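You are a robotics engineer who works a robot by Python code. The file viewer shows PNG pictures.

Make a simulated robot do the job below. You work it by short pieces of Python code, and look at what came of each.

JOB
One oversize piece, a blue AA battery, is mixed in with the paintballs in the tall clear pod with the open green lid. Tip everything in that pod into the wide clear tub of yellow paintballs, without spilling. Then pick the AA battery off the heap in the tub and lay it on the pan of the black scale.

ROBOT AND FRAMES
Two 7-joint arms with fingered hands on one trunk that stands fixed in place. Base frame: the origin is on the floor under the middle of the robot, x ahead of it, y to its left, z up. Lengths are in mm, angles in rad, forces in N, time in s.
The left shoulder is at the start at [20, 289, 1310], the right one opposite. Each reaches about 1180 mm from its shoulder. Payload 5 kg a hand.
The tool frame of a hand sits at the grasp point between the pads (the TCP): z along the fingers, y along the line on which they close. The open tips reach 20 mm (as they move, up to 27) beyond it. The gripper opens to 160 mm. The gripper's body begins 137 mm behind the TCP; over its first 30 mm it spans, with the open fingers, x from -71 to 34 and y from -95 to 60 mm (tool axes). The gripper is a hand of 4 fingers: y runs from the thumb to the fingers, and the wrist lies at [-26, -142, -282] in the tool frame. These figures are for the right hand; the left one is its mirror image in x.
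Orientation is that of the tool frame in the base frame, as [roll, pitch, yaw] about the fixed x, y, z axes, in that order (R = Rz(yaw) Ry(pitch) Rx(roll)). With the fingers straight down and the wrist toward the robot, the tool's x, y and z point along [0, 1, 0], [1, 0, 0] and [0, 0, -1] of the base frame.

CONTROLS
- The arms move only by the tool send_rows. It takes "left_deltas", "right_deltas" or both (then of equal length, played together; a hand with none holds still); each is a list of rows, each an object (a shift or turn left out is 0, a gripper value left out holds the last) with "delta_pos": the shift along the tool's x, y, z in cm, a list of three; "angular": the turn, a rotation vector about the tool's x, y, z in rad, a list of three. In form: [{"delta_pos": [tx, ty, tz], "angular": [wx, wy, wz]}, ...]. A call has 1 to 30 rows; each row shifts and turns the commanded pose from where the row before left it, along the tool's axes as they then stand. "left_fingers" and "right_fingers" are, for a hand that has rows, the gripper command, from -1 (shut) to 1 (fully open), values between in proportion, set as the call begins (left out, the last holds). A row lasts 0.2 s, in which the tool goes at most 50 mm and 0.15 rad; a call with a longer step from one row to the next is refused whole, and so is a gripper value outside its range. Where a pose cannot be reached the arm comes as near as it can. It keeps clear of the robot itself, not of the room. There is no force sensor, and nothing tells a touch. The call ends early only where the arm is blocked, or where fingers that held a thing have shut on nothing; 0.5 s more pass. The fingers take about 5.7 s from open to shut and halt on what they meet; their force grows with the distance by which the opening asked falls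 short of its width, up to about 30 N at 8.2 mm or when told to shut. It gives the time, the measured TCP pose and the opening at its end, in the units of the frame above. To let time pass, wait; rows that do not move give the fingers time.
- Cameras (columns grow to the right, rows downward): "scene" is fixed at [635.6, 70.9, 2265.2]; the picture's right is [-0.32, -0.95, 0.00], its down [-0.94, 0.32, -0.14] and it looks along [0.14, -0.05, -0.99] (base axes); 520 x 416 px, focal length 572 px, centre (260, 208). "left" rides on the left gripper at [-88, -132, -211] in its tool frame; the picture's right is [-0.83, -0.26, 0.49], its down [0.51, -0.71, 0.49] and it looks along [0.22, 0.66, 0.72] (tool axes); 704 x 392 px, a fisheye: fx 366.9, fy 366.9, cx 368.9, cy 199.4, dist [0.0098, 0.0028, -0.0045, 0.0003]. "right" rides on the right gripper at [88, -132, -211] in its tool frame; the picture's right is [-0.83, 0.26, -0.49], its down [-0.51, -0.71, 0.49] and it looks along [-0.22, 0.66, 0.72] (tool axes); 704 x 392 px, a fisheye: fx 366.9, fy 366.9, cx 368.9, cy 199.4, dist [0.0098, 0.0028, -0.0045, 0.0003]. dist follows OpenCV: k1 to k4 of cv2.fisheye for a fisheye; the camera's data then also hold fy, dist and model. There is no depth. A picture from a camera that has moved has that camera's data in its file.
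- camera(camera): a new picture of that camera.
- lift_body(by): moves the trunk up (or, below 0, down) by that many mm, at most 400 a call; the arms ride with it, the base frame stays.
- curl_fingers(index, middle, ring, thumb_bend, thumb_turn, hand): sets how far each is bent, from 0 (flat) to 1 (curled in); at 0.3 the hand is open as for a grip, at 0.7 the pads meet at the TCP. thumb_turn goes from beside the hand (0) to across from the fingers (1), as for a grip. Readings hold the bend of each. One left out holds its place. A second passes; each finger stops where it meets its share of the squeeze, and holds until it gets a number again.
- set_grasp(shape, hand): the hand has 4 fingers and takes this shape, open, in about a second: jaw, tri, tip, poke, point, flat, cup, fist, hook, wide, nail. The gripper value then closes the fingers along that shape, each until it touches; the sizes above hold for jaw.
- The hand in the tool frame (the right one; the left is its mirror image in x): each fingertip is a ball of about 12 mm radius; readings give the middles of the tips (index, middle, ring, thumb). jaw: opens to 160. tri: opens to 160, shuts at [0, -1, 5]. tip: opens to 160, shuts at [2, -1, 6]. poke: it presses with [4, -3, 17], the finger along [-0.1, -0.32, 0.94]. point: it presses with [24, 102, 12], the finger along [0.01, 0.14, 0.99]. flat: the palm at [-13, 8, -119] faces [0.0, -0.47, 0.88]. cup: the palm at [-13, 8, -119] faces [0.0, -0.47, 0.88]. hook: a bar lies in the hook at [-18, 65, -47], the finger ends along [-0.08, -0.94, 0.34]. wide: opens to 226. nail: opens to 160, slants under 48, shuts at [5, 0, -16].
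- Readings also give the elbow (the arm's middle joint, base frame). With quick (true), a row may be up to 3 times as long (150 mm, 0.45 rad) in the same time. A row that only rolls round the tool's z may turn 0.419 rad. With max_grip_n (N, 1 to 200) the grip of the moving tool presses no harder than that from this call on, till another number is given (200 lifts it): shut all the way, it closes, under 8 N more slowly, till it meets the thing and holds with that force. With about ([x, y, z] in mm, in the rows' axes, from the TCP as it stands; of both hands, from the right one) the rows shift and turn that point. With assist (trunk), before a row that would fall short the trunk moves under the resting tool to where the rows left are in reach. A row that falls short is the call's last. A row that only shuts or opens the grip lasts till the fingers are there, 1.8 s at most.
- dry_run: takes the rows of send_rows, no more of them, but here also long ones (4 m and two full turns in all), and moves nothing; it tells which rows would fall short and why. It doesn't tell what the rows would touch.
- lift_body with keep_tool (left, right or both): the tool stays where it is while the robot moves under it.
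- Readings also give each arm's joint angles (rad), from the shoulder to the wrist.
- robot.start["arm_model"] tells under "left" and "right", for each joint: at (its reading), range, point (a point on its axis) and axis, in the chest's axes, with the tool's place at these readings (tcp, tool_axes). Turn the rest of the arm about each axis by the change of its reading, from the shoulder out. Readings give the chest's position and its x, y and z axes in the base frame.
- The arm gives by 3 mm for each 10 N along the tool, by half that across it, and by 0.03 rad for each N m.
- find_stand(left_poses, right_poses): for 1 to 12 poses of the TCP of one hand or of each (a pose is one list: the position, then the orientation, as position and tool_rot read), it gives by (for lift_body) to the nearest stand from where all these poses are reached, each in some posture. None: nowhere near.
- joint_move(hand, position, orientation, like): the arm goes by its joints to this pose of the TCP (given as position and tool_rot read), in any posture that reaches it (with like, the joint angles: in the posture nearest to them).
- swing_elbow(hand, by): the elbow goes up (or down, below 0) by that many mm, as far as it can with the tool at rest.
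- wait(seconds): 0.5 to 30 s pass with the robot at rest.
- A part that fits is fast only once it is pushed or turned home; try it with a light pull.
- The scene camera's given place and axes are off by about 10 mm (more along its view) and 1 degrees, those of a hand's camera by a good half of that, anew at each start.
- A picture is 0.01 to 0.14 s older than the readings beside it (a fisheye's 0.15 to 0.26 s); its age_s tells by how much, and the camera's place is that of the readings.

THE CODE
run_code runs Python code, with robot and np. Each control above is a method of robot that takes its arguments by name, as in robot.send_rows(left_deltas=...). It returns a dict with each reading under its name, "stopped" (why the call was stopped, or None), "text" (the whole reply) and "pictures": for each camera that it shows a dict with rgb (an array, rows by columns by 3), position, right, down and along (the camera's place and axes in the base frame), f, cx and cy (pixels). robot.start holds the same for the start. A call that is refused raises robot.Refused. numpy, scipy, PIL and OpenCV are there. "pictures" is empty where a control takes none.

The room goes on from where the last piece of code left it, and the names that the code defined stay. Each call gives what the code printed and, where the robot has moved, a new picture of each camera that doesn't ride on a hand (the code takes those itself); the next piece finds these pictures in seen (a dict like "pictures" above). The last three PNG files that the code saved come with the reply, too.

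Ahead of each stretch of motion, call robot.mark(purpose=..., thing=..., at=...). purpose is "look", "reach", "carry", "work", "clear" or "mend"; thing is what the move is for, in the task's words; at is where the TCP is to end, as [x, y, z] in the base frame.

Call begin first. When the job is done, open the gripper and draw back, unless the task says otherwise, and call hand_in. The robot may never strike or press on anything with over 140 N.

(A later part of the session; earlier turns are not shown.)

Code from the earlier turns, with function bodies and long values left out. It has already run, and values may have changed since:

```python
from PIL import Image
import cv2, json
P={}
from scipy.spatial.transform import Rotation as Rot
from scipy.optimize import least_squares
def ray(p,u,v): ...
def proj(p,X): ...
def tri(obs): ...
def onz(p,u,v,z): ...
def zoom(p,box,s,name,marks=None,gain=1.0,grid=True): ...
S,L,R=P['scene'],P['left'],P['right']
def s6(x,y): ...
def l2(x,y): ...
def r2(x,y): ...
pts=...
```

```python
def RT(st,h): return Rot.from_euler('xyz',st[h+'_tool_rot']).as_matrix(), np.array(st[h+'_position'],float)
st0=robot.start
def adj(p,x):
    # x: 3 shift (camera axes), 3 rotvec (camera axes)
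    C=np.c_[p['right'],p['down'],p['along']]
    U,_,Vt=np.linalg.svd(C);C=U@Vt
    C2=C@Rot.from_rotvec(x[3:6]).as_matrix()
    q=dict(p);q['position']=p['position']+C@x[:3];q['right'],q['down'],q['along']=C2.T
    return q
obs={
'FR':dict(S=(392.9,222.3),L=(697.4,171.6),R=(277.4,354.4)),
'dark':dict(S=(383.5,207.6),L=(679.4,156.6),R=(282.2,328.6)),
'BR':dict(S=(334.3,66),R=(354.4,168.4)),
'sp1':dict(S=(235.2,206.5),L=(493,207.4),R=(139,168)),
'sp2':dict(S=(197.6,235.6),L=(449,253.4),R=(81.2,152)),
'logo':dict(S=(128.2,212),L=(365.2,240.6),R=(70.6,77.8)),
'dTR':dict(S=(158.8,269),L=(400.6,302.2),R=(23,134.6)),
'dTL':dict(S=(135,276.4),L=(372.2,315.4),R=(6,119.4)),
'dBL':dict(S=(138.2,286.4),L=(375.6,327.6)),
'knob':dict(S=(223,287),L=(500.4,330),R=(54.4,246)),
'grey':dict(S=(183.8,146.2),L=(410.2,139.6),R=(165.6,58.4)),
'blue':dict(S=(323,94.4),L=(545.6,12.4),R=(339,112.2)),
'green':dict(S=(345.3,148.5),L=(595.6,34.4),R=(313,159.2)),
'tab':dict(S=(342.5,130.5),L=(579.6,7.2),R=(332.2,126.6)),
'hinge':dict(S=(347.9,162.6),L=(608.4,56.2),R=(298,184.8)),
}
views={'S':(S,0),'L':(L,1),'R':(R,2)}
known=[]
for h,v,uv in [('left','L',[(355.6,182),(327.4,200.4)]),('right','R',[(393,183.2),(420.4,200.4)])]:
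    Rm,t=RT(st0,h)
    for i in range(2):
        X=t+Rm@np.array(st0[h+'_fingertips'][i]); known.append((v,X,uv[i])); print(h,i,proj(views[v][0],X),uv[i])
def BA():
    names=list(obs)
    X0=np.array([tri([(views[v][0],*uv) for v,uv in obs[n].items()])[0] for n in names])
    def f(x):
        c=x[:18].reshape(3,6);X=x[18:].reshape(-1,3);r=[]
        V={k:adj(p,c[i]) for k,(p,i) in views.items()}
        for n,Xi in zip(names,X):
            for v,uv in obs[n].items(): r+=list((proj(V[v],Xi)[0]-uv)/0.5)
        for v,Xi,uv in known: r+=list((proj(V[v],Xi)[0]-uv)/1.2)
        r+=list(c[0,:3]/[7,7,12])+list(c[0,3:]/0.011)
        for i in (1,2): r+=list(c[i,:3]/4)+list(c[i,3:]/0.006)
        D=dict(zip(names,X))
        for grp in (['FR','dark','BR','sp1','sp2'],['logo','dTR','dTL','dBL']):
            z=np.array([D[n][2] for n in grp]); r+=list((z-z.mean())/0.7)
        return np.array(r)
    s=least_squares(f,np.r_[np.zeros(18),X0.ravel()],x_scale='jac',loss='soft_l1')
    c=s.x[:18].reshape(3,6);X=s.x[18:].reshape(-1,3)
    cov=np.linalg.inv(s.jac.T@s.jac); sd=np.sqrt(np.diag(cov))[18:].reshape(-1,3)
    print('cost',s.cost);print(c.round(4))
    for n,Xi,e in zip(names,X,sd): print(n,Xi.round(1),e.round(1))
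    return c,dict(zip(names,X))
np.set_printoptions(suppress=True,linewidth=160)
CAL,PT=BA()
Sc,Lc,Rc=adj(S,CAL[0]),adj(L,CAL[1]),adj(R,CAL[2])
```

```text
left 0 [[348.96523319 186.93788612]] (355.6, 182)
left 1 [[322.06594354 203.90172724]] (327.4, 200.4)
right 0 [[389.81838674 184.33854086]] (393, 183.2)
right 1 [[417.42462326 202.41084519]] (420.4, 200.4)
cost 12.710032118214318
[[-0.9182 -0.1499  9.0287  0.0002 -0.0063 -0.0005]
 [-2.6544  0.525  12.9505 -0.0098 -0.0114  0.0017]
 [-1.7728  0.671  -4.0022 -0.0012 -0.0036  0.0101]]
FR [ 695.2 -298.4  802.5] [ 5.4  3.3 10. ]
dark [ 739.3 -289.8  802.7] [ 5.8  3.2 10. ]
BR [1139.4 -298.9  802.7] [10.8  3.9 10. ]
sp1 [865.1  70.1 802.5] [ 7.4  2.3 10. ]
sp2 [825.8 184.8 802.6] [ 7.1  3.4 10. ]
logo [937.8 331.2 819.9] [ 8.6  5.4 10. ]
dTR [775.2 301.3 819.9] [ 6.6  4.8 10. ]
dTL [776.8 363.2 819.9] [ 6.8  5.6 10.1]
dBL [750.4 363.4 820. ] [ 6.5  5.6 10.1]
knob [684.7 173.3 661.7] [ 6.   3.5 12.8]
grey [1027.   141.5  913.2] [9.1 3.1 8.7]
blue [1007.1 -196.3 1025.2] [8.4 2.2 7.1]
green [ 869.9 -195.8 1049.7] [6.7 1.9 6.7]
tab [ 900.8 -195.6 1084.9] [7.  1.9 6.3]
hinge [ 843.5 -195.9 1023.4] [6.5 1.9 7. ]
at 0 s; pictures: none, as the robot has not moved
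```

```python
def circ(c,r,n=90):
    a=np.linspace(0,2*np.pi,n,endpoint=False);return np.c_[c[0]+r*np.cos(a),c[1]+r*np.sin(a),np.full(n,c[2])]
def fitcirc(ob,x0,z=None):
    def f(x):
        zz=x[2] if z is None else z
        r=[]
        for p,u,v in ob:
            o,d=ray(p,u,v);X=o+d*(zz-o[2])/d[2];r.append(np.hypot(*(X[:2]-x[:2]))-x[3])
        if z is not None: r.append(x[2]-z)
        return r
    s=least_squares(f,x0);return s.x.round(1),np.round(s.fun,1)
l5=lambda x,y:(Lc,440+x/5,y/5); r5=lambda x,y:(Rc,170+x/5,70+y/5); s8=lambda x,y:(Sc,290+x/8,55+y/8); s10=lambda x,y:(Sc,215+x/10,90+y/10)
def shapes():
    tubrim=[s10(450,138),s10(133,440),s10(757,430),s10(230,225),s10(670,228),l5(310,348),l5(86,530),l5(150,410),l5(470,440),l5(260,650),r5(300,55),r5(537,240),r5(108,185),r5(470,125),r5(350,385)]
    a=fitcirc(tubrim,[995,-40,920,75]);print('tub rim',a)
    podrim=[s8(617,970),s8(520,870),s8(585,895),l5(925,275),l5(818,345),l5(1033,352),l5(930,425),r5(708,710),r5(463,665),r5(600,803),r5(560,566)]
    b=fitcirc(podrim,[805,-196,1020,30]);print('pod rim',b)
    c=fitcirc([s8(410,1213),s8(315,1125),s8(345,1190),l5(915,852),l5(845,815),l5(985,825),r5(400,1078),r5(312,1000),r5(340,1055),r5(470,1055)],[805,-196,803,30],z=PT['FR'][2]+3);print('pod base',c)
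    d=fitcirc([s10(450,808),s10(330,775),s10(580,775),l5(330,803),l5(240,765),l5(450,755),r5(290,545),r5(160,500),r5(380,520)],[995,-40,803,60],z=PT['FR'][2]+3);print('tub base',d)
    return a[0],b[0],c[0],d[0]
sh=shapes()
mk=[(circ(x[:3],x[3]),(0,255,255)) for x in sh]
zoom(Lc,(440,0,704,200),5,'l.png',gain=1.4,marks=mk)
zoom(Rc,(170,70,380,300),5,'r.png',gain=1.4,marks=mk)
zoom(Sc,(215,60,400,230),6,'s.png',gain=1.4,marks=mk)
print(tri([s10(365,287),l5(308,468),r5(237,177)]),tri([s10(365,287),r5(237,177)]),tri([s10(365,287),l5(233,497),r5(237,177)]),tri([s10(499,282),l5(308,468),r5(333,188)]))
for uv in [(97,214),(157,193.5),(118.5,297)]: print(onz(Sc,*uv,820))
```

```text
tub rim (array([993.3, -40.8, 921.1,  76.9]), array([ 0.4, -1.5, -1.9, -0.6,  0. ,  1.5,  0.2,  1.4, -0.9,  1.2, -0.4,  0.8,  0.2, -1.3,  0.9]))
pod rim (array([ 808.2, -196.4, 1021.4,   31.8]), array([-1.7, -1. ,  0.2,  0.2,  0.8,  1.2,  0.6,  0.4, -1.8,  0.5,  0.6]))
pod base (array([ 807.3, -197.9,  805.5,   31.9]), array([ 0.9, -1.4,  0.9,  0.4,  1.4,  0.9, -1.4, -1.6, -0.5,  0.3,  0. ]))
tub base (array([992.7, -43.3, 805.5,  63.9]), array([ 0.3,  0.8, -0.2,  1.4, -1.3, -0.9, -0.7, -0.3,  0.9,  0. ]))
(array([1008. ,  -32.5,  919.8]), [28.6, 26.4, 32.2]) (array([1029. ,  -16.7,  894.1]), [25.7, 25.7]) (array([1022.5,  -22.1,  903.3]), [24.0, 8.5, 28.3]) (array([1016.2,  -54.1,  912.4]), [18.7, 11.1, 19.5])
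[958.4 408.4 820. ]
[959.3 248.3 820. ]
[741.1 417.  820. ]
at 0 s; pictures: l.png, r.png, s.png
```

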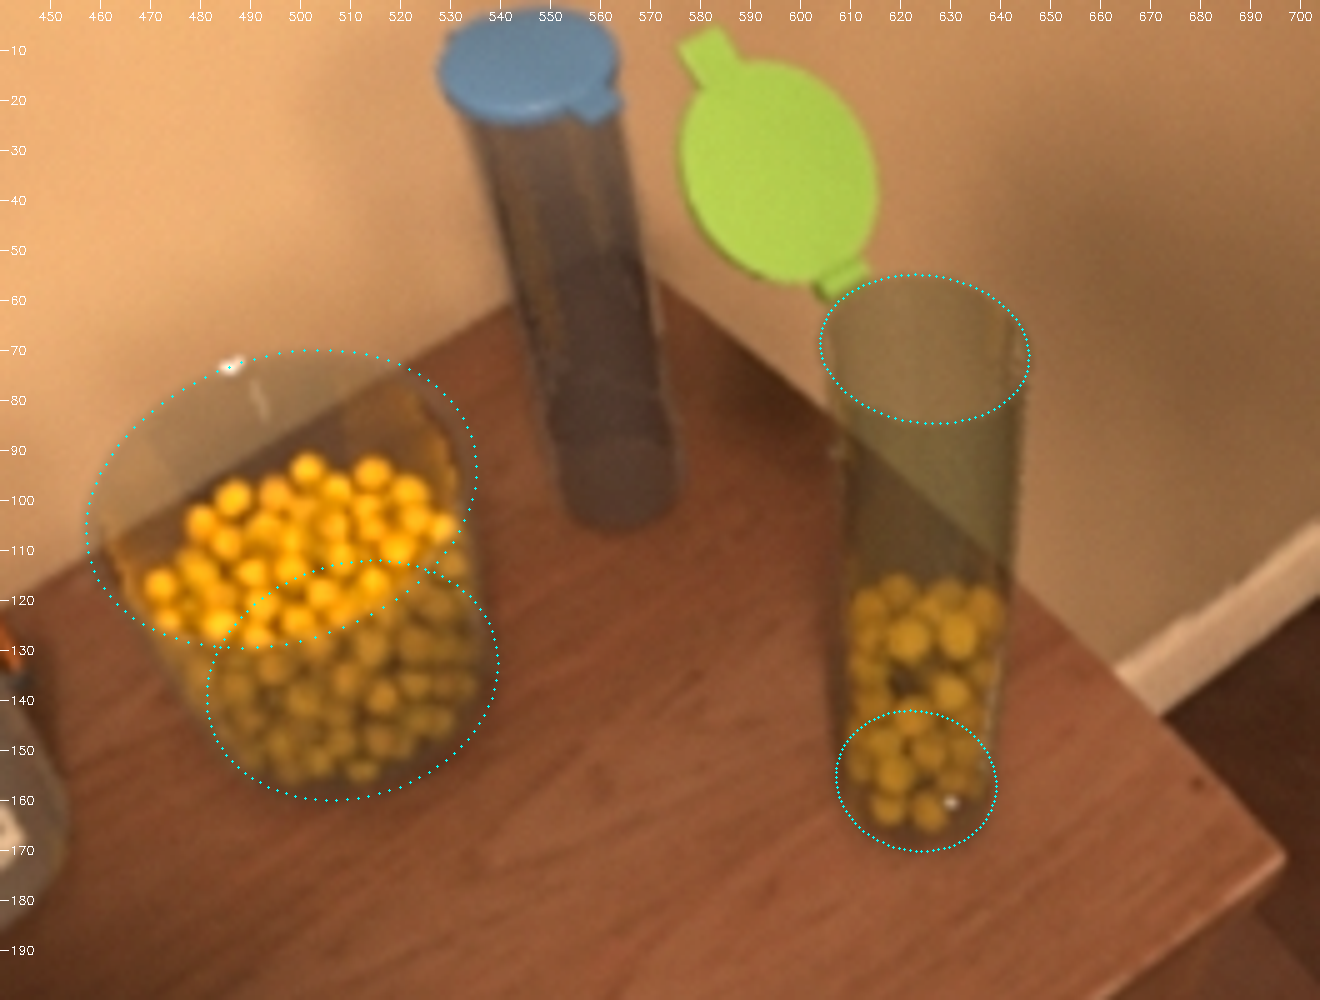

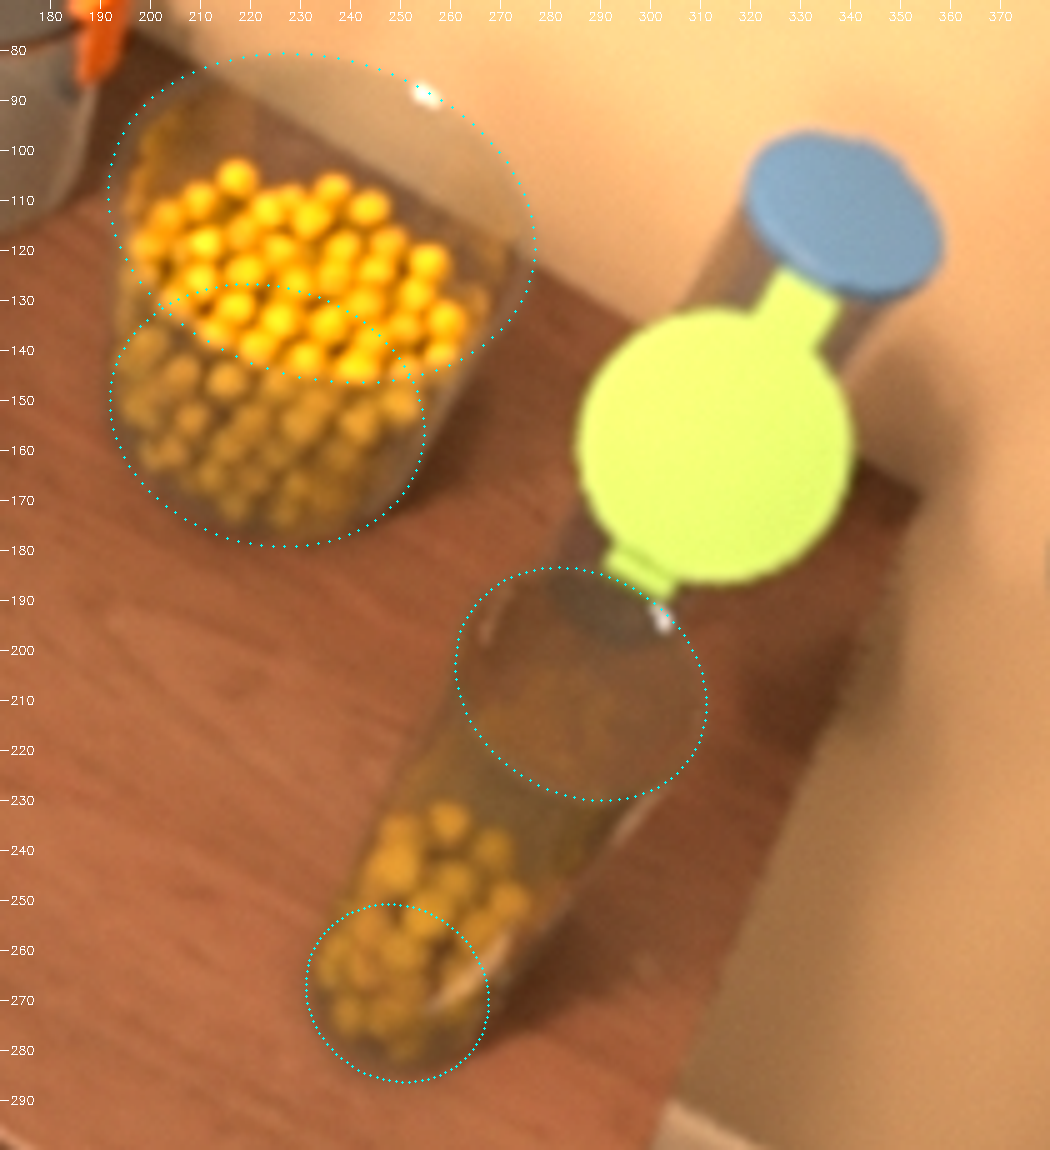

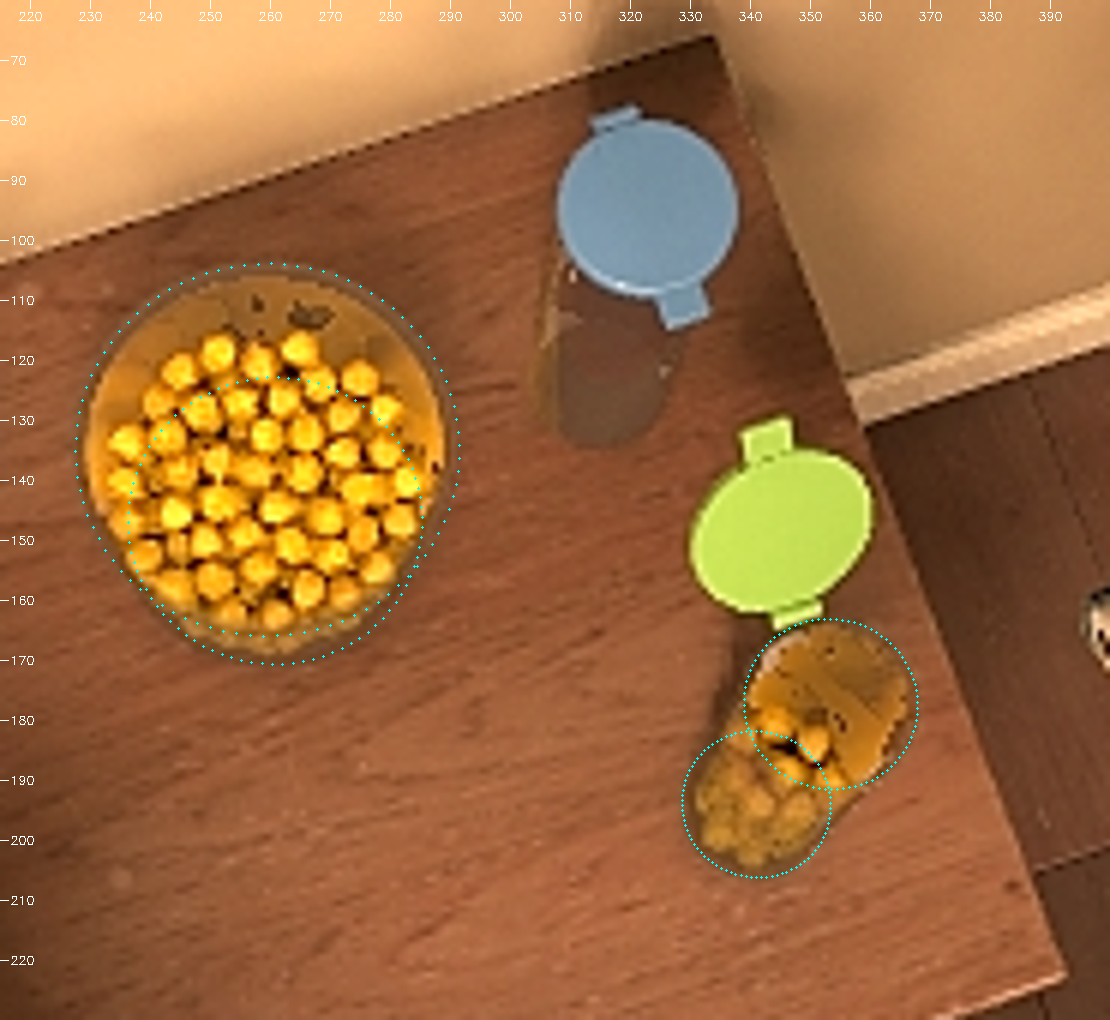

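```python
from scipy.spatial.transform import Slerp
D=np.deg2rad
def az(a): return np.array([np.cos(D(a)),np.sin(D(a)),0.])
UP=np.array([0,0,1.])
def side(h,a):
    z=az(a);x=UP if h=='right' else -UP
    return np.c_[x,np.cross(z,x),z]
def rows_of(p0,poses):
    out=[];R0,t0=p0
    for R1,t1 in poses:
        out.append({'delta_pos':(R0.T@(t1-t0)/10).tolist(),'angular':Rot.from_matrix(R0.T@R1).as_rotvec().tolist()});R0,t0=R1,t1
    return out
POD=np.array([808.,-197,803]);PH=218.;PR=31.;TUB=np.array([993.,-42,921]);GZ=915.
def pourpose(h,ga,phi,d,tilt,lip):
    # ga: tool z azimuth at grasp, phi: azimuth of the pouring side at grasp, d: pour azimuth
    Rg=side(h,ga); lt=Rg.T@(az(phi)*PR+UP*(POD[2]+PH-GZ))
    Rm=Rot.from_rotvec(np.cross(UP,az(d))*D(tilt)).as_matrix()@Rot.from_rotvec(UP*D(d-phi)).as_matrix()@Rg
    return Rm,np.array(lip)-Rm@lt
opts={'R pron':('right',80,135,35),'R pron2':('right',60,130,38),'R sup':('right',5,-123,-45),'L pron':('left',-80,-135,-48)}
for n,(h,ga,phi,d) in opts.items():
    Rg=side(h,ga);G=np.r_[POD[:2],GZ]
    lip=TUB-az(d)*38
    ps=[(Rg,G-Rg[:,2]*110),(Rg,G),(Rg,G+UP*40)]+[pourpose(h,ga,phi,d,t,lip+UP*dz) for t,dz in [(30,100),(60,45),(75,25),(90,14),(110,8),(125,5),(140,5)]]
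    r=robot.dry_run(**{h+'_deltas':rows_of(RT(st0,h),ps)})
    print(n,r['text'])
    print({k:v for k,v in r.items() if k not in('text','pictures')})
```

```text
R pron right hand would fall short: row 4, 5, 6, 7, 8, 9, 10 (row 4: joint 5, 7 at its end (1 is at the shoulder); short by 48.0 mm and 0.716 rad; no clear posture reaches the last pose from here; it does with the tool turned by [0.436, -0.052, 0.279] rad about the base axes; with assist the robot looks for a place from which the rows are in reach)
right fingertips at the last pose, as now bent (base frame): [[1008.0, -99.0, 1067.0], [993.0, -111.0, 1090.0], [978.0, -117.0, 1115.0], [847.0, -81.0, 979.0]]
{'stopped': None, 'right hand would fall short': 'row 4, 5, 6, 7, 8, 9, 10 (row 4: joint 5, 7 at its end (1 is at the shoulder); short by 48.0 mm and 0.716 rad; no clear posture reaches the last pose from here; it does with the tool turned by [0.436, -0.052, 0.279] rad about the base axes; with assist the robot looks for a place from which the rows are in reach)', 'right fingertips at the last pose, as now bent (base frame)': [[1008.0, -99.0, 1067.0], [993.0, -111.0, 1090.0], [978.0, -117.0, 1115.0], [847.0, -81.0, 979.0]]}
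R pron2 right hand would fall short: row 4, 5, 6 (row 4: joint 2 at its end (1 is at the shoulder); short by 12.0 mm and 0.157 rad; another posture of the arm reaches the last pose; with assist the robot looks for a place from which the rows are in reach)
right fingertips at the last pose, as now bent (base frame): [[1006.0, -76.0, 1075.0], [991.0, -89.0, 1099.0], [975.0, -95.0, 1123.0], [856.0, -111.0, 973.0]]
{'stopped': None, 'right hand would fall short': 'row 4, 5, 6 (row 4: joint 2 at its end (1 is at the shoulder); short by 12.0 mm and 0.157 rad; another posture of the arm reaches the last pose; with assist the robot looks for a place from which the rows are in reach)', 'right fingertips at the last pose, as now bent (base frame)': [[1006.0, -76.0, 1075.0], [991.0, -89.0, 1099.0], [975.0, -95.0, 1123.0], [856.0, -111.0, 973.0]]}
R sup right hand would fall short: row 8, 9, 10 (row 8: joint 7 at its end (1 is at the shoulder); short by 18.0 mm and 0.209 rad; another posture of the arm reaches the last pose; with assist the robot looks for a place from which the rows are in reach)
right fingertips at the last pose, as now bent (base frame): [[944.0, 92.0, 977.0], [932.0, 106.0, 1000.0], [913.0, 119.0, 1019.0], [936.0, -63.0, 1078.0]]
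{'stopped': None, 'right hand would fall short': 'row 8, 9, 10 (row 8: joint 7 at its end (1 is at the shoulder); short by 18.0 mm and 0.209 rad; another posture of the arm reaches the last pose; with assist the robot looks for a place from which the rows are in reach)', 'right fingertips at the last pose, as now bent (base frame)': [[944.0, 92.0, 977.0], [932.0, 106.0, 1000.0], [913.0, 119.0, 1019.0], [936.0, -63.0, 1078.0]]}
L pron left hand would fall short: row 10 (row 10: joint 2 at its end (1 is at the shoulder); short by 21.0 mm and 0.192 rad; the last pose is in reach with the trunk moved by -150.0 mm; with assist the robot looks for a place from which the rows are in reach)
left fingertips at the last pose, as now bent (base frame): [[1019.0, 11.0, 1067.0], [1008.0, 26.0, 1091.0], [994.0, 35.0, 1115.0], [859.0, 30.0, 979.0]]
{'stopped': None, 'left hand would fall short': 'row 10 (row 10: joint 2 at its end (1 is at the shoulder); short by 21.0 mm and 0.192 rad; the last pose is in reach with the trunk moved by -150.0 mm; with assist the robot looks for a place from which the rows are in reach)', 'left fingertips at the last pose, as now bent (base frame)': [[1019.0, 11.0, 1067.0], [1008.0, 26.0, 1091.0], [994.0, 35.0, 1115.0], [859.0, 30.0, 979.0]]}
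at 0 s; pictures: scene
```

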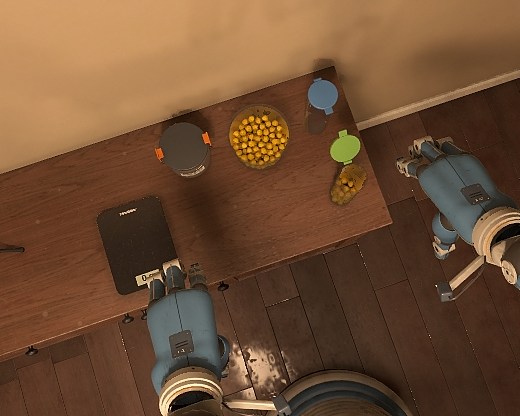

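```python
AM=robot.start['arm_model']
def fk(h,q,st=None,dz=0):
    st=st or st0;m=AM[h];Rm=np.eye(3);t=np.zeros(3);ax=[];pt=[]
    for i in range(7):
        a=np.array(m['axis'][i]);a=a/np.linalg.norm(a);p=np.array(m['point'][i])
        ax.append(Rm@a);pt.append(Rm@p+t)
        Ri=Rot.from_rotvec(a*(q[i]-m['at'][i])).as_matrix()
        t=t+Rm@(p-Ri@p);Rm=Rm@Ri
    C=np.array(st['chest axes']).T;c=np.array(st['chest position'])+UP*dz
    return C@Rm@np.array(m['tool_axes']).T, C@(Rm@np.array(m['tcp'])+t)+c, np.array(ax)@C.T, np.array(pt)@C.T+c
def ik(h,q,Rt,tt,st=None,dz=0,it=12,k0=0.03):
    q=np.array(q,float);rg=np.array(AM[h]['range']);mid=rg.mean(1);hw=(rg[:,1]-rg[:,0])/2
    for i in range(it):
        Rm,t,ax,pt=fk(h,q,st,dz)
        e=np.r_[(tt-t)/300,Rot.from_matrix(Rt@Rm.T).as_rotvec()]
        J=np.r_[np.cross(ax,t-pt).T/300,ax.T];Ji=J.T@np.linalg.inv(J@J.T+1e-3*np.eye(6))
        u=(q-mid)/hw
        q=np.clip(q+Ji@e-(k0 if i<it-4 else 0)*(np.eye(7)-Ji@J)@(u**5),rg[:,0],rg[:,1])
    return q,np.linalg.norm(e)
def dense(p0,ps,dl=25,da=0.1):
    out=[];idx=[]
    for p1 in ps:
        rv=Rot.from_matrix(p1[0]@p0[0].T).as_rotvec()
        n=int(max(1,np.ceil(np.linalg.norm(p1[1]-p0[1])/dl),np.ceil(np.linalg.norm(rv)/da)))
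        for i in range(1,n+1): out.append((Rot.from_rotvec(rv*i/n).as_matrix()@p0[0],p0[1]+(p1[1]-p0[1])*i/n))
        idx.append(len(out)-1);p0=p1
    return out,idx
def sim(h,ps,st=None,dz=0):
    st=st or st0
    q=st[h+'_joint angles'];path,idx=dense(RT(st,h),ps)
    for i,(Rm,t) in enumerate(path):
        q,e=ik(h,q,Rm,t,st,dz)
        if i in idx:
            pt=fk(h,q,st,dz)[3];print('  ',q.round(2),round(e,3),'elb',pt[3].round(),'wr',pt[5].round(),'tcp',t.round())
def plan(h,ga,phi,d):
    Rg=side(h,ga);G=np.r_[POD[:2],GZ];lip=TUB-az(d)*38
    return [(Rg,G-Rg[:,2]*110),(Rg,G),(Rg,G+UP*40)]+[pourpose(h,ga,phi,d,t,lip+UP*dz) for t,dz in [(60,45),(75,25),(90,14),(110,8),(125,5),(140,5)]]
for o in [('right',60,125,42),('right',45,120,42),('right',5,-123,-45),('right',15,-120,-45),('left',-75,-130,-48),('left',-60,-125,-48)]:
    ps=plan(*o);print(o);sim(o[0],ps)
    print(robot.dry_run(**{o[0]+'_deltas':rows_of(RT(st0,o[0]),ps)})['text'].split('\n')[0])
```

```text
('right', 60, 125, 42)
   [ 0.96  1.02  1.39  1.58 -1.47  0.73  1.18] 0.0 elb [ 232. -652. 1155.] wr [ 489. -465.  889.] tcp [ 753. -292.  915.]
   [ 1.01  0.83  1.4   1.5  -1.29  0.71  1.02] 0.0 elb [ 293. -595. 1129.] wr [ 544. -370.  889.] tcp [ 808. -197.  915.]
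   [ 1.06  0.87  1.4   1.59 -1.2   0.68  0.94] 0.0 elb [ 289. -610. 1151.] wr [ 544. -370.  929.] tcp [ 808. -197.  955.]
   [ 1.09 -0.16  1.38  0.64 -0.28  1.89 -0.63] 0.0 elb [ 402. -184. 1101.] wr [660.  83. 918.] tcp [ 885. -139.  940.]
   [ 1.12 -0.11  1.34  0.76 -0.27  1.91 -0.91] 0.0 elb [ 414. -207. 1112.] wr [654.  78. 932.] tcp [ 883. -141.  949.]
   [ 1.17 -0.08  1.31  0.83 -0.25  1.9  -1.19] 0.0 elb [ 425. -218. 1130.] wr [655.  79. 956.] tcp [ 886. -138.  966.]
   [ 1.24 -0.09  1.28  0.85 -0.2   1.83 -1.56] 0.0 elb [ 435. -213. 1158.] wr [666.  89. 994.] tcp [ 899. -127.  994.]
   [ 1.28 -0.14  1.26  0.78 -0.13  1.74 -1.82] 0.0 elb [ 437. -192. 1176.] wr [ 682.  103. 1019.] tcp [ 913. -114. 1012.]
   [ 1.31 -0.23  1.24  0.62 -0.06  1.61 -2.09] 0.0 elb [ 430. -155. 1187.] wr [ 702.  121. 1041.] tcp [ 932.  -97. 1027.]
every row is in reach
('right', 45, 120, 42)
   [ 1.29  0.87  0.86  1.78 -0.9   1.24  0.89] 0.0 elb [ 309. -614. 1203.] wr [ 430. -373.  889.] tcp [ 730. -275.  915.]
   [ 1.27  0.68  0.95  1.62 -0.77  1.19  0.85] 0.0 elb [ 363. -548. 1184.] wr [ 508. -296.  889.] tcp [ 808. -197.  915.]
   [ 1.33  0.72  0.96  1.7  -0.73  1.17  0.79] 0.0 elb [ 359. -563. 1208.] wr [ 508. -296.  929.] tcp [ 808. -197.  955.]
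   [ 1.19 -0.13  1.08  0.77 -0.01  2.01 -0.53] 0.095 elb [ 421. -200. 1131.] wr [642.  71. 909.] tcp [ 885. -139.  940.]
   [ 1.04 -0.38  0.99  0.17 -0.05  1.75 -0.77] 0.001 elb [ 358.  -97. 1087.] wr [669.  82. 880.] tcp [ 883. -141.  949.]
   [ 1.18 -0.21  0.98  0.61 -0.06  1.89 -1.04] 0.0 elb [ 412. -169. 1128.] wr [659.  74. 901.] tcp [ 886. -138.  966.]
   [ 1.29 -0.15  0.96  0.8  -0.05  1.85 -1.4 ] 0.0 elb [ 435. -195. 1170.] wr [657.  71. 943.] tcp [ 899. -127.  994.]
   [ 1.35 -0.14  0.95  0.85 -0.01  1.76 -1.66] 0.0 elb [ 443. -197. 1194.] wr [663.  77. 974.] tcp [ 913. -114. 1012.]
   [ 1.39 -0.17  0.95  0.83  0.05  1.64 -1.93] 0.0 elb [ 446. -187. 1213.] wr [ 676.   88. 1006.] tcp [ 932.  -97. 1027.]
right hand would fall short: row 4, 5 (row 4: joint 2 at its end (1 is at the shoulder); short by 5.0 mm and 0.07 rad; another posture of the arm reaches the last pose; with assist the robot looks for a place from which the rows are in reach)
('right', 5, -123, -45)
   [1.46 0.1  0.57 1.75 0.37 2.01 1.16] 0.085 elb [ 460. -315. 1231.] wr [405. -89. 889.] tcp [ 698. -207.  915.]
   [1.5  0.02 0.52 1.48 0.43 1.8  1.1 ] 0.0 elb [ 463. -282. 1247.] wr [515. -80. 889.] tcp [ 808. -197.  915.]
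   [1.58 0.04 0.53 1.57 0.47 1.81 1.1 ] 0.0 elb [ 467. -287. 1284.] wr [515. -80. 929.] tcp [ 808. -197.  955.]
   [ 1.31  0.15  0.75  0.94 -1.29  0.85  2.67] 0.0 elb [ 444. -332. 1172.] wr [ 677. -164.  873.] tcp [890.  61. 940.]
   [ 1.31  0.19  0.84  1.02 -1.29  0.81  2.82] 0.0 elb [ 442. -348. 1172.] wr [ 662. -149.  882.] tcp [888.  63. 949.]
   [ 1.31  0.25  0.96  1.11 -1.3   0.75  2.98] 0.0 elb [ 439. -370. 1175.] wr [ 653. -141.  905.] tcp [891.  60. 966.]
   [ 1.13  0.38  1.42  1.22 -1.5   0.46  3.  ] 0.154 elb [ 405. -421. 1122.] wr [ 651. -138.  945.] tcp [903.  48. 994.]
   [ 1.04  0.41  1.66  1.27 -1.57  0.3   3.  ] 0.331 elb [ 386. -433. 1096.] wr [ 656. -143.  975.] tcp [ 917.   34. 1012.]
   [ 0.98  0.42  1.82  1.3  -1.57  0.18  3.  ] 0.515 elb [ 376. -438. 1082.] wr [ 665. -152. 1005.] tcp [ 935.   16. 1027.]
right hand would fall short: row 7, 8, 9 (row 7: joint 7 at its end (1 is at the shoulder); short by 19.0 mm and 0.209 rad; another posture of the arm reaches the last pose; with assist the robot looks for a place from which the rows are in reach)
('right', 15, -120, -45)
   [ 1.33  0.42  0.76  1.84 -0.19  1.98  0.84] 0.0 elb [ 420. -448. 1186.] wr [ 393. -161.  889.] tcp [ 702. -225.  915.]
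   [ 1.32  0.35  0.87  1.57 -0.15  1.76  0.78] 0.0 elb [ 430. -417. 1182.] wr [ 499. -132.  889.] tcp [ 808. -197.  915.]
   [ 1.38  0.39  0.89  1.66 -0.14  1.78  0.73] 0.0 elb [ 432. -432. 1207.] wr [ 499. -132.  929.] tcp [ 808. -197.  955.]
   [ 1.16  0.13  0.94  0.7  -1.64  0.89  2.86] 0.0 elb [ 422. -318. 1113.] wr [ 697. -170.  841.] tcp [890.  61. 940.]
   [ 1.17  0.16  0.99  0.83 -1.55  0.87  2.96] 0.0 elb [ 423. -331. 1120.] wr [ 676. -149.  846.] tcp [888.  63. 949.]
   [ 1.18  0.21  1.08  0.97 -1.49  0.82  3.  ] 0.065 elb [ 424. -353. 1127.] wr [ 660. -134.  867.] tcp [891.  60. 966.]
   [ 1.11  0.31  1.37  1.13 -1.53  0.64  3.  ] 0.203 elb [ 407. -393. 1110.] wr [ 649. -122.  910.] tcp [903.  48. 994.]
   [ 1.01  0.35  1.64  1.21 -1.55  0.46  3.  ] 0.299 elb [ 385. -411. 1081.] wr [ 648. -121.  945.] tcp [ 917.   34. 1012.]
   [ 0.83  0.33  2.03  1.28 -1.57  0.19  3.  ] 0.312 elb [ 350. -405. 1030.] wr [ 655. -128.  984.] tcp [ 935.   16. 1027.]
right hand would fall short: row 6, 7, 8, 9 (row 6: joint 7 at its end (1 is at the shoulder); short by 6.0 mm and 0.105 rad; another posture of the arm reaches the last pose; with assist the robot looks for a place from which the rows are in reach)
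('left', -75, -130, -48)
   [ 1.04  0.44  1.37  1.38 -1.22  0.64  0.89] 0.0 elb [ 378.  450. 1093.] wr [569. 145. 889.] tcp [780. -91. 915.]
   [ 1.05  0.2   1.37  1.16 -1.15  0.62  0.87] 0.0 elb [ 403.  347. 1084.] wr [597.  38. 889.] tcp [ 808. -197.  915.]
   [ 1.1   0.24  1.38  1.26 -1.03  0.62  0.76] 0.0 elb [ 411.  364. 1105.] wr [597.  38. 929.] tcp [ 808. -197.  955.]
   [ 1.22 -0.13  1.23  0.87 -0.01  1.82 -0.6 ] 0.0 elb [ 427.  202. 1146.] wr [ 633. -110.  966.] tcp [896.  66. 940.]
   [ 1.26 -0.13  1.2   0.9   0.04  1.82 -0.86] 0.0 elb [ 434.  201. 1164.] wr [ 636. -113.  985.] tcp [894.  68. 949.]
   [ 1.31 -0.16  1.17  0.87  0.1   1.8  -1.13] 0.0 elb [ 438.  188. 1185.] wr [ 647. -125. 1011.] tcp [897.  65. 966.]
   [ 1.36 -0.25  1.14  0.73  0.17  1.72 -1.51] 0.0 elb [ 433.  151. 1205.] wr [ 669. -150. 1046.] tcp [908.  52. 994.]
   [ 1.34 -0.38  1.11  0.46  0.21  1.57 -1.82] 0.0 elb [ 408.   94. 1201.] wr [ 692. -175. 1064.] tcp [ 921.   38. 1012.]
   [ 1.3  -0.4   1.13  0.24  0.18  1.46 -2.14] 0.586 elb [ 400.   86. 1188.] wr [ 734. -127. 1066.] tcp [ 938.   19. 1027.]
left hand would fall short: row 9 (row 9: joint 2 at its end (1 is at the shoulder); short by 21.0 mm and 0.192 rad; the last pose is in reach with the trunk moved by -150.0 mm; with assist the robot looks for a place from which the rows are in reach)
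('left', -60, -125, -48)
   [ 1.27  0.26  0.94  1.54 -0.67  1.21  0.75] 0.0 elb [ 433.  379. 1160.] wr [489.  71. 889.] tcp [ 753. -102.  915.]
   [ 1.22  0.06  1.02  1.23 -0.61  1.07  0.74] 0.0 elb [ 434.  288. 1138.] wr [544. -24. 889.] tcp [ 808. -197.  915.]
   [ 1.27  0.1   1.06  1.33 -0.56  1.08  0.68] 0.0 elb [ 443.  303. 1162.] wr [544. -24. 929.] tcp [ 808. -197.  955.]
   [ 1.14 -0.33  1.05  0.46  0.05  1.77 -0.53] 0.0 elb [ 388.  117. 1121.] wr [ 649. -132.  918.] tcp [896.  66. 940.]
   [ 1.2  -0.27  1.03  0.62  0.05  1.82 -0.79] 0.0 elb [ 408.  144. 1140.] wr [ 644. -126.  932.] tcp [894.  68. 949.]
   [ 1.26 -0.24  1.02  0.71  0.06  1.81 -1.06] 0.0 elb [ 421.  155. 1162.] wr [ 644. -127.  956.] tcp [897.  65. 966.]
   [ 1.33 -0.25  1.01  0.73  0.09  1.74 -1.44] 0.0 elb [ 428.  149. 1189.] wr [ 654. -138.  994.] tcp [908.  52. 994.]
   [ 1.34 -0.3   1.    0.64  0.12  1.63 -1.73] 0.0 elb [ 422.  128. 1197.] wr [ 668. -153. 1019.] tcp [ 921.   38. 1012.]
   [ 1.31 -0.4   1.01  0.41  0.14  1.46 -2.03] 0.021 elb [ 402.   88. 1190.] wr [ 689. -169. 1040.] tcp [ 938.   19. 1027.]
every row is in reach
at 0 s; pictures: scene
```

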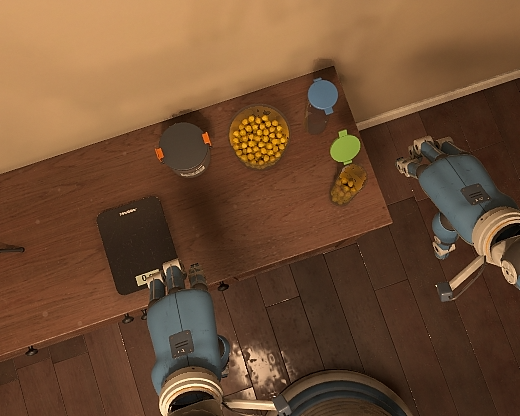

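```python
def cyl_d(X,c,r,top):
    dr=np.hypot(X[:,0]-c[0],X[:,1]-c[1])-r;dz=X[:,2]-top
    return np.where((dr<0)&(dz<0),np.maximum(dr,dz),np.hypot(np.maximum(dr,0),np.maximum(dz,0))).min()
def tub_d(X):
    r=np.hypot(X[:,0]-TUB[0],X[:,1]-TUB[1]);dz=X[:,2]-TUB[2]
    rr=74+np.minimum(dz,0)*0.09
    return (np.hypot(r-rr,np.maximum(dz,0))-2).min()
def podpts():
    body=np.vstack([circ(POD+UP*z,PR,36) for z in np.linspace(0,PH,45)])
    hg=POD+[35,1,PH+2];u=np.array([0.68,0,0.733]);a=np.linspace(0,2*np.pi,36)
    lid=np.vstack([hg+u*37+33*(np.outer(np.cos(a),u)+np.outer(np.sin(a),[0,1,0])),hg+u*85+[0,10,0],hg+u*85-[0,10,0]])
    return body,lid
def handpts():
    P_=[]
    for x in (-65,-48,-19,11,28):
        for y,z in [(43,28),(58,15),(85,-20),(95,-55),(70,-110),(40,-160)]: P_.append((x,y,z))
    for x in (-15,0,20,35):
        for y,z in [(-43,26),(-57,14),(-80,-25),(-92,-70),(-95,-137)]: P_.append((x,y,z))
    return np.array(P_,float)
def clear(ga,path,every=1):
    Rg=side('right',ga);G=np.r_[POD[:2],GZ];body,lid=podpts()
    parts={'pod':(body-G)@Rg,'lid':(lid-G)@Rg,'hand':handpts()}
    for Rm,t in path[::every]:
        s='tilt %3d tcp %s '%(np.rad2deg(np.arccos(np.clip(Rm[2,0],-1,1))),t.round())
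        for n,X in parts.items():
            W=X@Rm.T+t;s+=' | %s blue %d tub %d tab %d'%(n,min(cyl_d(W,BLUE,34,1027),cyl_d(W[W[:,2]>1000] if (W[:,2]>1000).any() else W+500,BLUE-[38,0],10,1027)),tub_d(W),W[:,2].min()-POD[2])
        print(s)
BLUE=np.array([1007.,-196])
def plan2(ga,phi,d):
    h='right';Rg=side(h,ga);G=np.r_[POD[:2],GZ];lip=TUB-az(d)*36
    return [(Rg,G-Rg[:,2]*110),(Rg,G),(Rg,G+UP*30)]+[pourpose(h,ga,phi,d,t,lip+UP*dz+az(d)*dr) for t,dz,dr in [(60,45,0),(75,25,0),(90,12,0),(110,6,3),(125,4,10),(135,6,15)]]
for o in [(60,125,42),(70,128,44),(75,130,45),(75,122,42),(80,135,46)]:
    ps=plan2(*o);print(o);sim('right',ps)
    clear(o[0],dense(ps[2],ps[3:],da=0.3,dl=100)[0])
    print(robot.dry_run(right_deltas=rows_of(RT(st0,'right'),ps))['text'].split('\n')[0])
```

```text
241. -575. 1045.] wr [ 597. -433.  889.] tcp [ 808. -197.  915.]
   [ 0.68  0.8   2.07  1.36  0.51 -0.35 -1.07] 0.0 elb [ 241. -589. 1061.] wr [ 597. -433.  919.] tcp [ 808. -197.  945.]
   [ 0.87  0.02  1.95  1.03 -0.78  1.72 -0.95] 0.0 elb [ 370. -263. 1031.] wr [638.  46. 966.] tcp [ 892. -143.  940.]
   [ 0.92  0.03  1.89  1.05 -0.72  1.75 -1.22] 0.0 elb [ 383. -268. 1048.] wr [642.  49. 985.] tcp [ 889. -146.  949.]
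   [ 0.99  0.01  1.84  1.03 -0.64  1.76 -1.48] 0.0 elb [ 398. -261. 1071.] wr [ 653.   60. 1009.] tcp [ 893. -142.  964.]
   [ 1.09 -0.06  1.77  0.91 -0.53  1.73 -1.8 ] 0.0 elb [ 417. -228. 1111.] wr [ 679.   86. 1044.] tcp [ 907. -128.  992.]
   [ 1.18 -0.19  1.71  0.67 -0.42  1.64 -2.01] 0.0 elb [ 421. -172. 1148.] wr [ 708.  115. 1063.] tcp [ 926. -109. 1011.]
   [ 1.23 -0.36  1.66  0.33 -0.35  1.48 -2.12] 0.0 elb [ 405. -100. 1178.] wr [ 729.  136. 1074.] tcp [ 941.  -94. 1024.]
tilt  10 tcp [ 822. -188.  944.]  | pod blue 105 tub 119 tab 25 | lid blue 91 tub 158 tab 249 | hand blue 91 tub 112 tab 74
tilt  21 tcp [ 836. -179.  943.]  | pod blue 91 tub 101 tab 24 | lid blue 81 tub 137 tab 242 | hand blue 80 tub 103 tab 77
tilt  32 tcp [ 850. -170.  942.]  | pod blue 80 tub 80 tab 28 | lid blue 68 tub 118 tab 233 | hand blue 70 tub 86 tab 83
tilt  42 tcp [ 864. -161.  942.]  | pod blue 72 tub 57 tab 34 | lid blue 57 tub 104 tab 223 | hand blue 60 tub 55 tab 94
tilt  51 tcp [ 878. -152.  941.]  | pod blue 64 tub 36 tab 43 | lid blue 51 tub 93 tab 213 | hand blue 50 tub 30 tab 88
tilt  59 tcp [ 892. -143.  940.]  | pod blue 53 tub 17 tab 54 | lid blue 49 tub 84 tab 204 | hand blue 43 tub 12 tab 81
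tilt  75 tcp [ 889. -146.  949.]  | pod blue 53 tub 12 tab 86 | lid blue 58 tub 66 tab 185 | hand blue 41 tub 24 tab 88
tilt  90 tcp [ 893. -142.  964.]  | pod blue 53 tub 10 tab 130 | lid blue 67 tub 51 tab 169 | hand blue 36 tub 31 tab 106
tilt 100 tcp [ 900. -135.  978.]  | pod blue 53 tub 13 tab 126 | lid blue 75 tub 43 tab 162 | hand blue 37 tub 30 tab 115
tilt 110 tcp [ 907. -128.  992.]  | pod blue 51 tub 17 tab 124 | lid blue 80 tub 35 tab 154 | hand blue 34 tub 32 tab 125
tilt 125 tcp [ 926. -109. 1011.]  | pod blue 51 tub 28 tab 122 | lid blue 92 tub 20 tab 140 | hand blue 38 tub 33 tab 143
tilt 135 tcp [ 941.  -94. 1024.]  | pod blue 54 tub 39 tab 124 | lid blue 99 tub 13 tab 132 | hand blue 47 tub 40 tab 157
every row is in reach
(75, 122, 42)
   [ 0.58  0.89  2.15  1.26  0.3  -0.54 -0.86] 0.0 elb [ 202. -617. 1065.] wr [ 569. -539.  889.] tcp [ 780. -303.  915.]
   [ 0.65  0.76  2.08  1.29  0.45 -0.4  -1.05] 0.0 elb [ 241. -575. 1045.] wr [ 597. -433.  889.] tcp [ 808. -197.  915.]
   [ 0.68  0.8   2.07  1.36  0.51 -0.35 -1.07] 0.0 elb [ 241. -589. 1061.] wr [ 597. -433.  919.] tcp [ 808. -197.  945.]
   [ 0.89  0.05  1.95  1.14 -0.64  1.74 -1.  ] 0.0 elb [ 377. -280. 1039.] wr [ 634.   43. 1003.] tcp [ 887. -138.  940.]
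   [ 0.96  0.04  1.9   1.11 -0.56  1.79 -1.25] 0.0 elb [ 394. -274. 1063.] wr [ 645.   53. 1027.] tcp [ 884. -140.  949.]
   [ 1.04 -0.    1.85  1.03 -0.47  1.81 -1.49] 0.0 elb [ 411. -254. 1093.] wr [ 665.   71. 1052.] tcp [ 887. -137.  964.]
   [ 1.17 -0.13  1.77  0.79 -0.33  1.77 -1.79] 0.0 elb [ 426. -197. 1145.] wr [ 703.  105. 1084.] tcp [ 902. -124.  992.]
   [ 1.27 -0.4   1.7   0.17 -0.22  1.5  -1.97] 0.117 elb [ 402.  -82. 1197.] wr [ 753.  112. 1095.] tcp [ 922. -106. 1011.]
   [ 1.3  -0.4   1.67  0.12 -0.19  1.5  -2.15] 0.215 elb [ 404.  -82. 1206.] wr [ 766.   95. 1107.] tcp [ 938.  -92. 1024.]
tilt  10 tcp [ 821. -187.  944.]  | pod blue 105 tub 119 tab 25 | lid blue 89 tub 157 tab 248 | hand blue 91 tub 111 tab 73
tilt  21 tcp [ 834. -177.  943.]  | pod blue 92 tub 101 tab 24 | lid blue 79 tub 134 tab 241 | hand blue 80 tub 102 tab 75
tilt  31 tcp [ 847. -167.  942.]  | pod blue 81 tub 80 tab 27 | lid blue 66 tub 115 tab 231 | hand blue 71 tub 88 tab 80
tilt  41 tcp [ 860. -158.  942.]  | pod blue 73 tub 57 tab 34 | lid blue 56 tub 100 tab 219 | hand blue 62 tub 59 tab 89
tilt  51 tcp [ 873. -148.  941.]  | pod blue 68 tub 36 tab 43 | lid blue 51 tub 88 tab 208 | hand blue 53 tub 32 tab 91
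tilt  59 tcp [ 887. -138.  940.]  | pod blue 58 tub 18 tab 54 | lid blue 50 tub 78 tab 198 | hand blue 46 tub 13 tab 84
tilt  75 tcp [ 884. -140.  949.]  | pod blue 58 tub 12 tab 86 | lid blue 58 tub 59 tab 178 | hand blue 45 tub 25 tab 92
tilt  89 tcp [ 887. -137.  964.]  | pod blue 58 tub 10 tab 130 | lid blue 65 tub 42 tab 161 | hand blue 42 tub 32 tab 109
tilt 100 tcp [ 895. -130.  978.]  | pod blue 58 tub 13 tab 126 | lid blue 71 tub 34 tab 153 | hand blue 38 tub 30 tab 118
tilt 110 tcp [ 902. -124.  992.]  | pod blue 58 tub 17 tab 124 | lid blue 75 tub 26 tab 145 | hand blue 38 tub 33 tab 129
tilt 125 tcp [ 922. -106. 1011.]  | pod blue 57 tub 28 tab 122 | lid blue 85 tub 12 tab 132 | hand blue 41 tub 34 tab 146
tilt 135 tcp [ 938.  -92. 1024.]  | pod blue 59 tub 39 tab 124 | lid blue 91 tub 6 tab 125 | hand blue 45 tub 42 tab 159
right hand would fall short: row 9 (row 9: joint 2 at its end (1 is at the shoulder); short by 24.0 mm and 0.175 rad; no clear posture reaches the last pose from here; it does with the tool turned by [0.436, -0.087, 0.279] rad about the base axes; with assist the robot looks for a place from which the rows are in reach)
(80, 135, 46)
   [ 0.82  0.89  1.79  1.12  0.47 -0.71 -0.89] 0.0 elb [ 251. -614. 1105.] wr [ 600. -558.  889.] tcp [ 789. -305.  915.]
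   [ 0.84  0.78  1.79  1.2   0.59 -0.55 -1.04] 0.0 elb [ 279. -579. 1087.] wr [ 619. -450.  889.] tcp [ 808. -197.  915.]
   [ 0.88  0.82  1.77  1.27  0.63 -0.51 -1.05] 0.0 elb [ 277. -593. 1104.] wr [ 619. -450.  919.] tcp [ 808. -197.  945.]
   [ 0.86  0.03  1.95  1.05 -0.79  1.7  -0.96] 0.0 elb [ 369. -270. 1029.] wr [637.  39. 966.] tcp [ 893. -145.  940.]
   [ 0.92  0.04  1.89  1.07 -0.72  1.73 -1.22] 0.0 elb [ 382. -275. 1046.] wr [641.  43. 985.] tcp [ 891. -147.  949.]
   [ 0.98  0.03  1.84  1.05 -0.65  1.74 -1.48] 0.0 elb [ 397. -268. 1069.] wr [ 651.   54. 1009.] tcp [ 894. -144.  964.]
   [ 1.09 -0.04  1.77  0.93 -0.53  1.72 -1.8 ] 0.0 elb [ 417. -236. 1110.] wr [ 677.   81. 1044.] tcp [ 908. -130.  992.]
   [ 1.17 -0.16  1.71  0.71 -0.42  1.63 -2.02] 0.0 elb [ 423. -182. 1146.] wr [ 705.  110. 1063.] tcp [ 927. -110. 1011.]
   [ 1.23 -0.31  1.66  0.43 -0.35  1.51 -2.14] 0.0 elb [ 412. -121. 1173.] wr [ 726.  131. 1074.] tcp [ 942.  -95. 1024.]
tilt   9 tcp [ 820. -190.  944.]  | pod blue 107 tub 121 tab 25 | lid blue 93 tub 162 tab 250 | hand blue 86 tub 110 tab 74
tilt  18 tcp [ 832. -182.  944.]  | pod blue 95 tub 107 tab 24 | lid blue 84 tub 144 tab 245 | hand blue 82 tub 103 tab 75
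tilt  27 tcp [ 845. -175.  943.]  | pod blue 85 tub 90 tab 26 | lid blue 75 tub 127 tab 238 | hand blue 72 tub 96 tab 80
tilt  36 tcp [ 857. -167.  942.]  | pod blue 76 tub 71 tab 30 | lid blue 64 tub 113 tab 230 | hand blue 64 tub 74 tab 87
tilt  45 tcp [ 869. -160.  941.]  | pod blue 70 tub 51 tab 37 | lid blue 56 tub 103 tab 222 | hand blue 55 tub 48 tab 93
tilt  52 tcp [ 881. -152.  941.]  | pod blue 61 tub 33 tab 45 | lid blue 50 tub 94 tab 214 | hand blue 47 tub 27 tab 87
tilt  59 tcp [ 893. -145.  940.]  | pod blue 52 tub 18 tab 54 | lid blue 48 tub 88 tab 207 | hand blue 40 tub 12 tab 81
tilt  74 tcp [ 891. -147.  949.]  | pod blue 52 tub 12 tab 86 | lid blue 59 tub 70 tab 189 | hand blue 39 tub 24 tab 88
tilt  90 tcp [ 894. -144.  964.]  | pod blue 52 tub 10 tab 130 | lid blue 68 tub 56 tab 174 | hand blue 34 tub 31 tab 106
tilt  99 tcp [ 901. -137.  978.]  | pod blue 52 tub 13 tab 126 | lid blue 77 tub 49 tab 167 | hand blue 35 tub 30 tab 115
tilt 110 tcp [ 908. -130.  992.]  | pod blue 49 tub 17 tab 124 | lid blue 82 tub 40 tab 159 | hand blue 32 tub 32 tab 125
tilt 125 tcp [ 927. -110. 1011.]  | pod blue 48 tub 28 tab 122 | lid blue 95 tub 25 tab 145 | hand blue 37 tub 33 tab 143
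tilt 135 tcp [ 942.  -95. 1024.]  | pod blue 53 tub 39 tab 124 | lid blue 104 tub 18 tab 137 | hand blue 47 tub 40 tab 157
every row is in reach
at 0 s; pictures: scene
```

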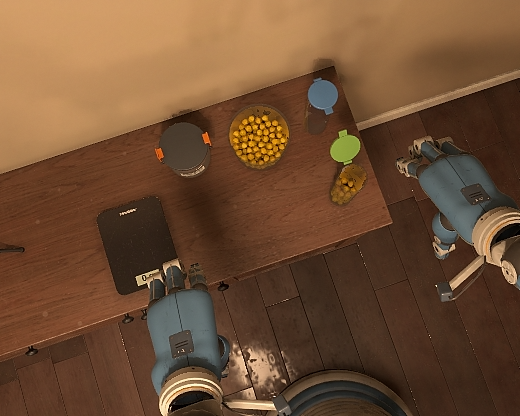

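```python
from scipy.interpolate import PchipInterpolator
from scipy.spatial.transform import RotationSpline
GA,PHI,DD=62,125,45;GZ=912.
CMD={h:RT(st0,h) for h in('left','right')}
def smooth(p0,ps,vl=40,va=0.12,ramp=2.5):
    # flowing path through the key poses, eased at both ends; vl, va: top step per row
    al=[p0]+list(ps);s=[0]
    for a,b in zip(al,al[1:]):
        s.append(s[-1]+max(np.linalg.norm(b[1]-a[1])/vl,Rot.from_matrix(b[0]@a[0].T).magnitude()/va,1e-3))
    fp=PchipInterpolator(s,np.array([p[1] for p in al]));fr=Slerp(s,Rot.from_matrix(np.array([p[0] for p in al])))
    n=int(np.ceil(s[-1]+ramp))
    while True:
        w=np.minimum(1,np.minimum(np.arange(n)+.5,n-.5-np.arange(n))/ramp);u=np.minimum(np.cumsum(w)/w.sum()*s[-1],s[-1])
        out=[(fr(x).as_matrix(),fp(x)) for x in u];rw=rows_of(p0,out)
        if max(np.linalg.norm(r['delta_pos']) for r in rw)<4.9 and max(np.linalg.norm(r['angular']) for r in rw)<0.148: return out
        n+=1
def play(h,path,**kw):
    global ST
    for i in range(0,len(path),30):
        seg=path[i:i+30]
        ST=robot.send_rows(**{h+'_deltas':rows_of(CMD[h],seg)},**kw);CMD[h]=seg[-1]
        if ST['stopped']: print('STOPPED',ST['text']);CMD[h]=RT(ST,h);return False
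    Rm,t=RT(ST,h)
    print('t',ST['clock'],'pos',t,'err',(t-CMD[h][1]).round(1),Rot.from_matrix(Rm@CMD[h][0].T).as_rotvec().round(3),'w',ST[h+'_width'],'q',ST[h+'_joint angles'])
    return True
def openhand():
    P_=[]
    for x in (-65,-48,-19,11,28):
        for y,z in [(80,10),(92,20),(107,8),(117,-30),(110,-70),(75,-120)]: P_.append((x,y,z))
    for x in (-15,0,20,35):
        for y,z in [(-80,5),(-93,17),(-107,0),(-107,-50),(-95,-137)]: P_.append((x,y,z))
    P_+=[(-80,0,-140),(-80,-90,-200),(-85,-142,-282),(110,-132,-211)]
    return np.array(P_,float)
ps=plan2(GA,PHI,DD);sim('right',ps)
path=smooth(CMD['right'],ps[:1]);print(len(path))
for Rm,t in path:
    W=openhand()@Rm.T+t;print(t.round(),round(cyl_d(W,POD,33,1025)),round(W[:,2].min()))
full=dense(CMD['right'],ps,dl=200,da=0.35)[0];print(len(full))
print(robot.dry_run(right_deltas=rows_of(CMD['right'],full))['text'].split('\n')[0])
```

```text
[ 0.82  1.02  1.6   1.54 -1.63  0.63  1.28] 0.0 elb [ 214. -651. 1131.] wr [ 498. -476.  886.] tcp [ 756. -294.  912.]
   [ 0.89  0.83  1.58  1.47 -1.43  0.6   1.07] 0.0 elb [ 273. -596. 1105.] wr [ 550. -379.  886.] tcp [ 808. -197.  912.]
   [ 0.93  0.87  1.57  1.54 -1.36  0.59  1.01] 0.0 elb [ 272. -607. 1121.] wr [ 550. -379.  916.] tcp [ 808. -197.  942.]
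   [ 1.06 -0.05  1.48  0.82 -0.39  1.87 -0.68] 0.0 elb [ 407. -230. 1091.] wr [650.  62. 926.] tcp [ 890. -145.  938.]
   [ 1.1  -0.02  1.44  0.9  -0.38  1.88 -0.96] 0.0 elb [ 416. -247. 1103.] wr [646.  58. 942.] tcp [ 887. -148.  948.]
   [ 1.15 -0.01  1.41  0.95 -0.35  1.86 -1.24] 0.0 elb [ 425. -252. 1121.] wr [648.  60. 965.] tcp [ 890. -145.  964.]
   [ 1.22 -0.04  1.38  0.92 -0.28  1.8  -1.6 ] 0.0 elb [ 435. -237. 1150.] wr [ 664.   76. 1003.] tcp [ 905. -130.  993.]
   [ 1.26 -0.12  1.35  0.8  -0.21  1.69 -1.86] 0.0 elb [ 437. -202. 1169.] wr [ 686.   98. 1029.] tcp [ 924. -111. 1013.]
   [ 1.29 -0.2   1.33  0.66 -0.16  1.6  -2.03] 0.0 elb [ 432. -167. 1180.] wr [ 703.  115. 1045.] tcp [ 939.  -96. 1026.]
17
[ 692. -273. 1172.] 129 1151
[ 695. -274. 1161.] 122 1137
[ 699. -276. 1143.] 109 1115
[ 704. -277. 1125.] 97 1092
[ 708. -278. 1107.] 85 1070
[ 713. -280. 1089.] 74 1048
[ 717. -281. 1071.] 65 1026
[ 722. -283. 1053.] 57 1004
[ 726. -284. 1035.] 54 982
[ 730. -286. 1017.] 55 961
[ 735. -287.  999.] 60 941
[ 739. -289.  981.] 68 920
[ 744. -290.  963.] 75 900
[ 748. -292.  944.] 82 881
[ 753. -293.  926.] 90 859
[ 755. -294.  916.] 94 836
[ 756. -294.  912.] 95 827
17
every row is in reach
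at 0 s; pictures: scene
```

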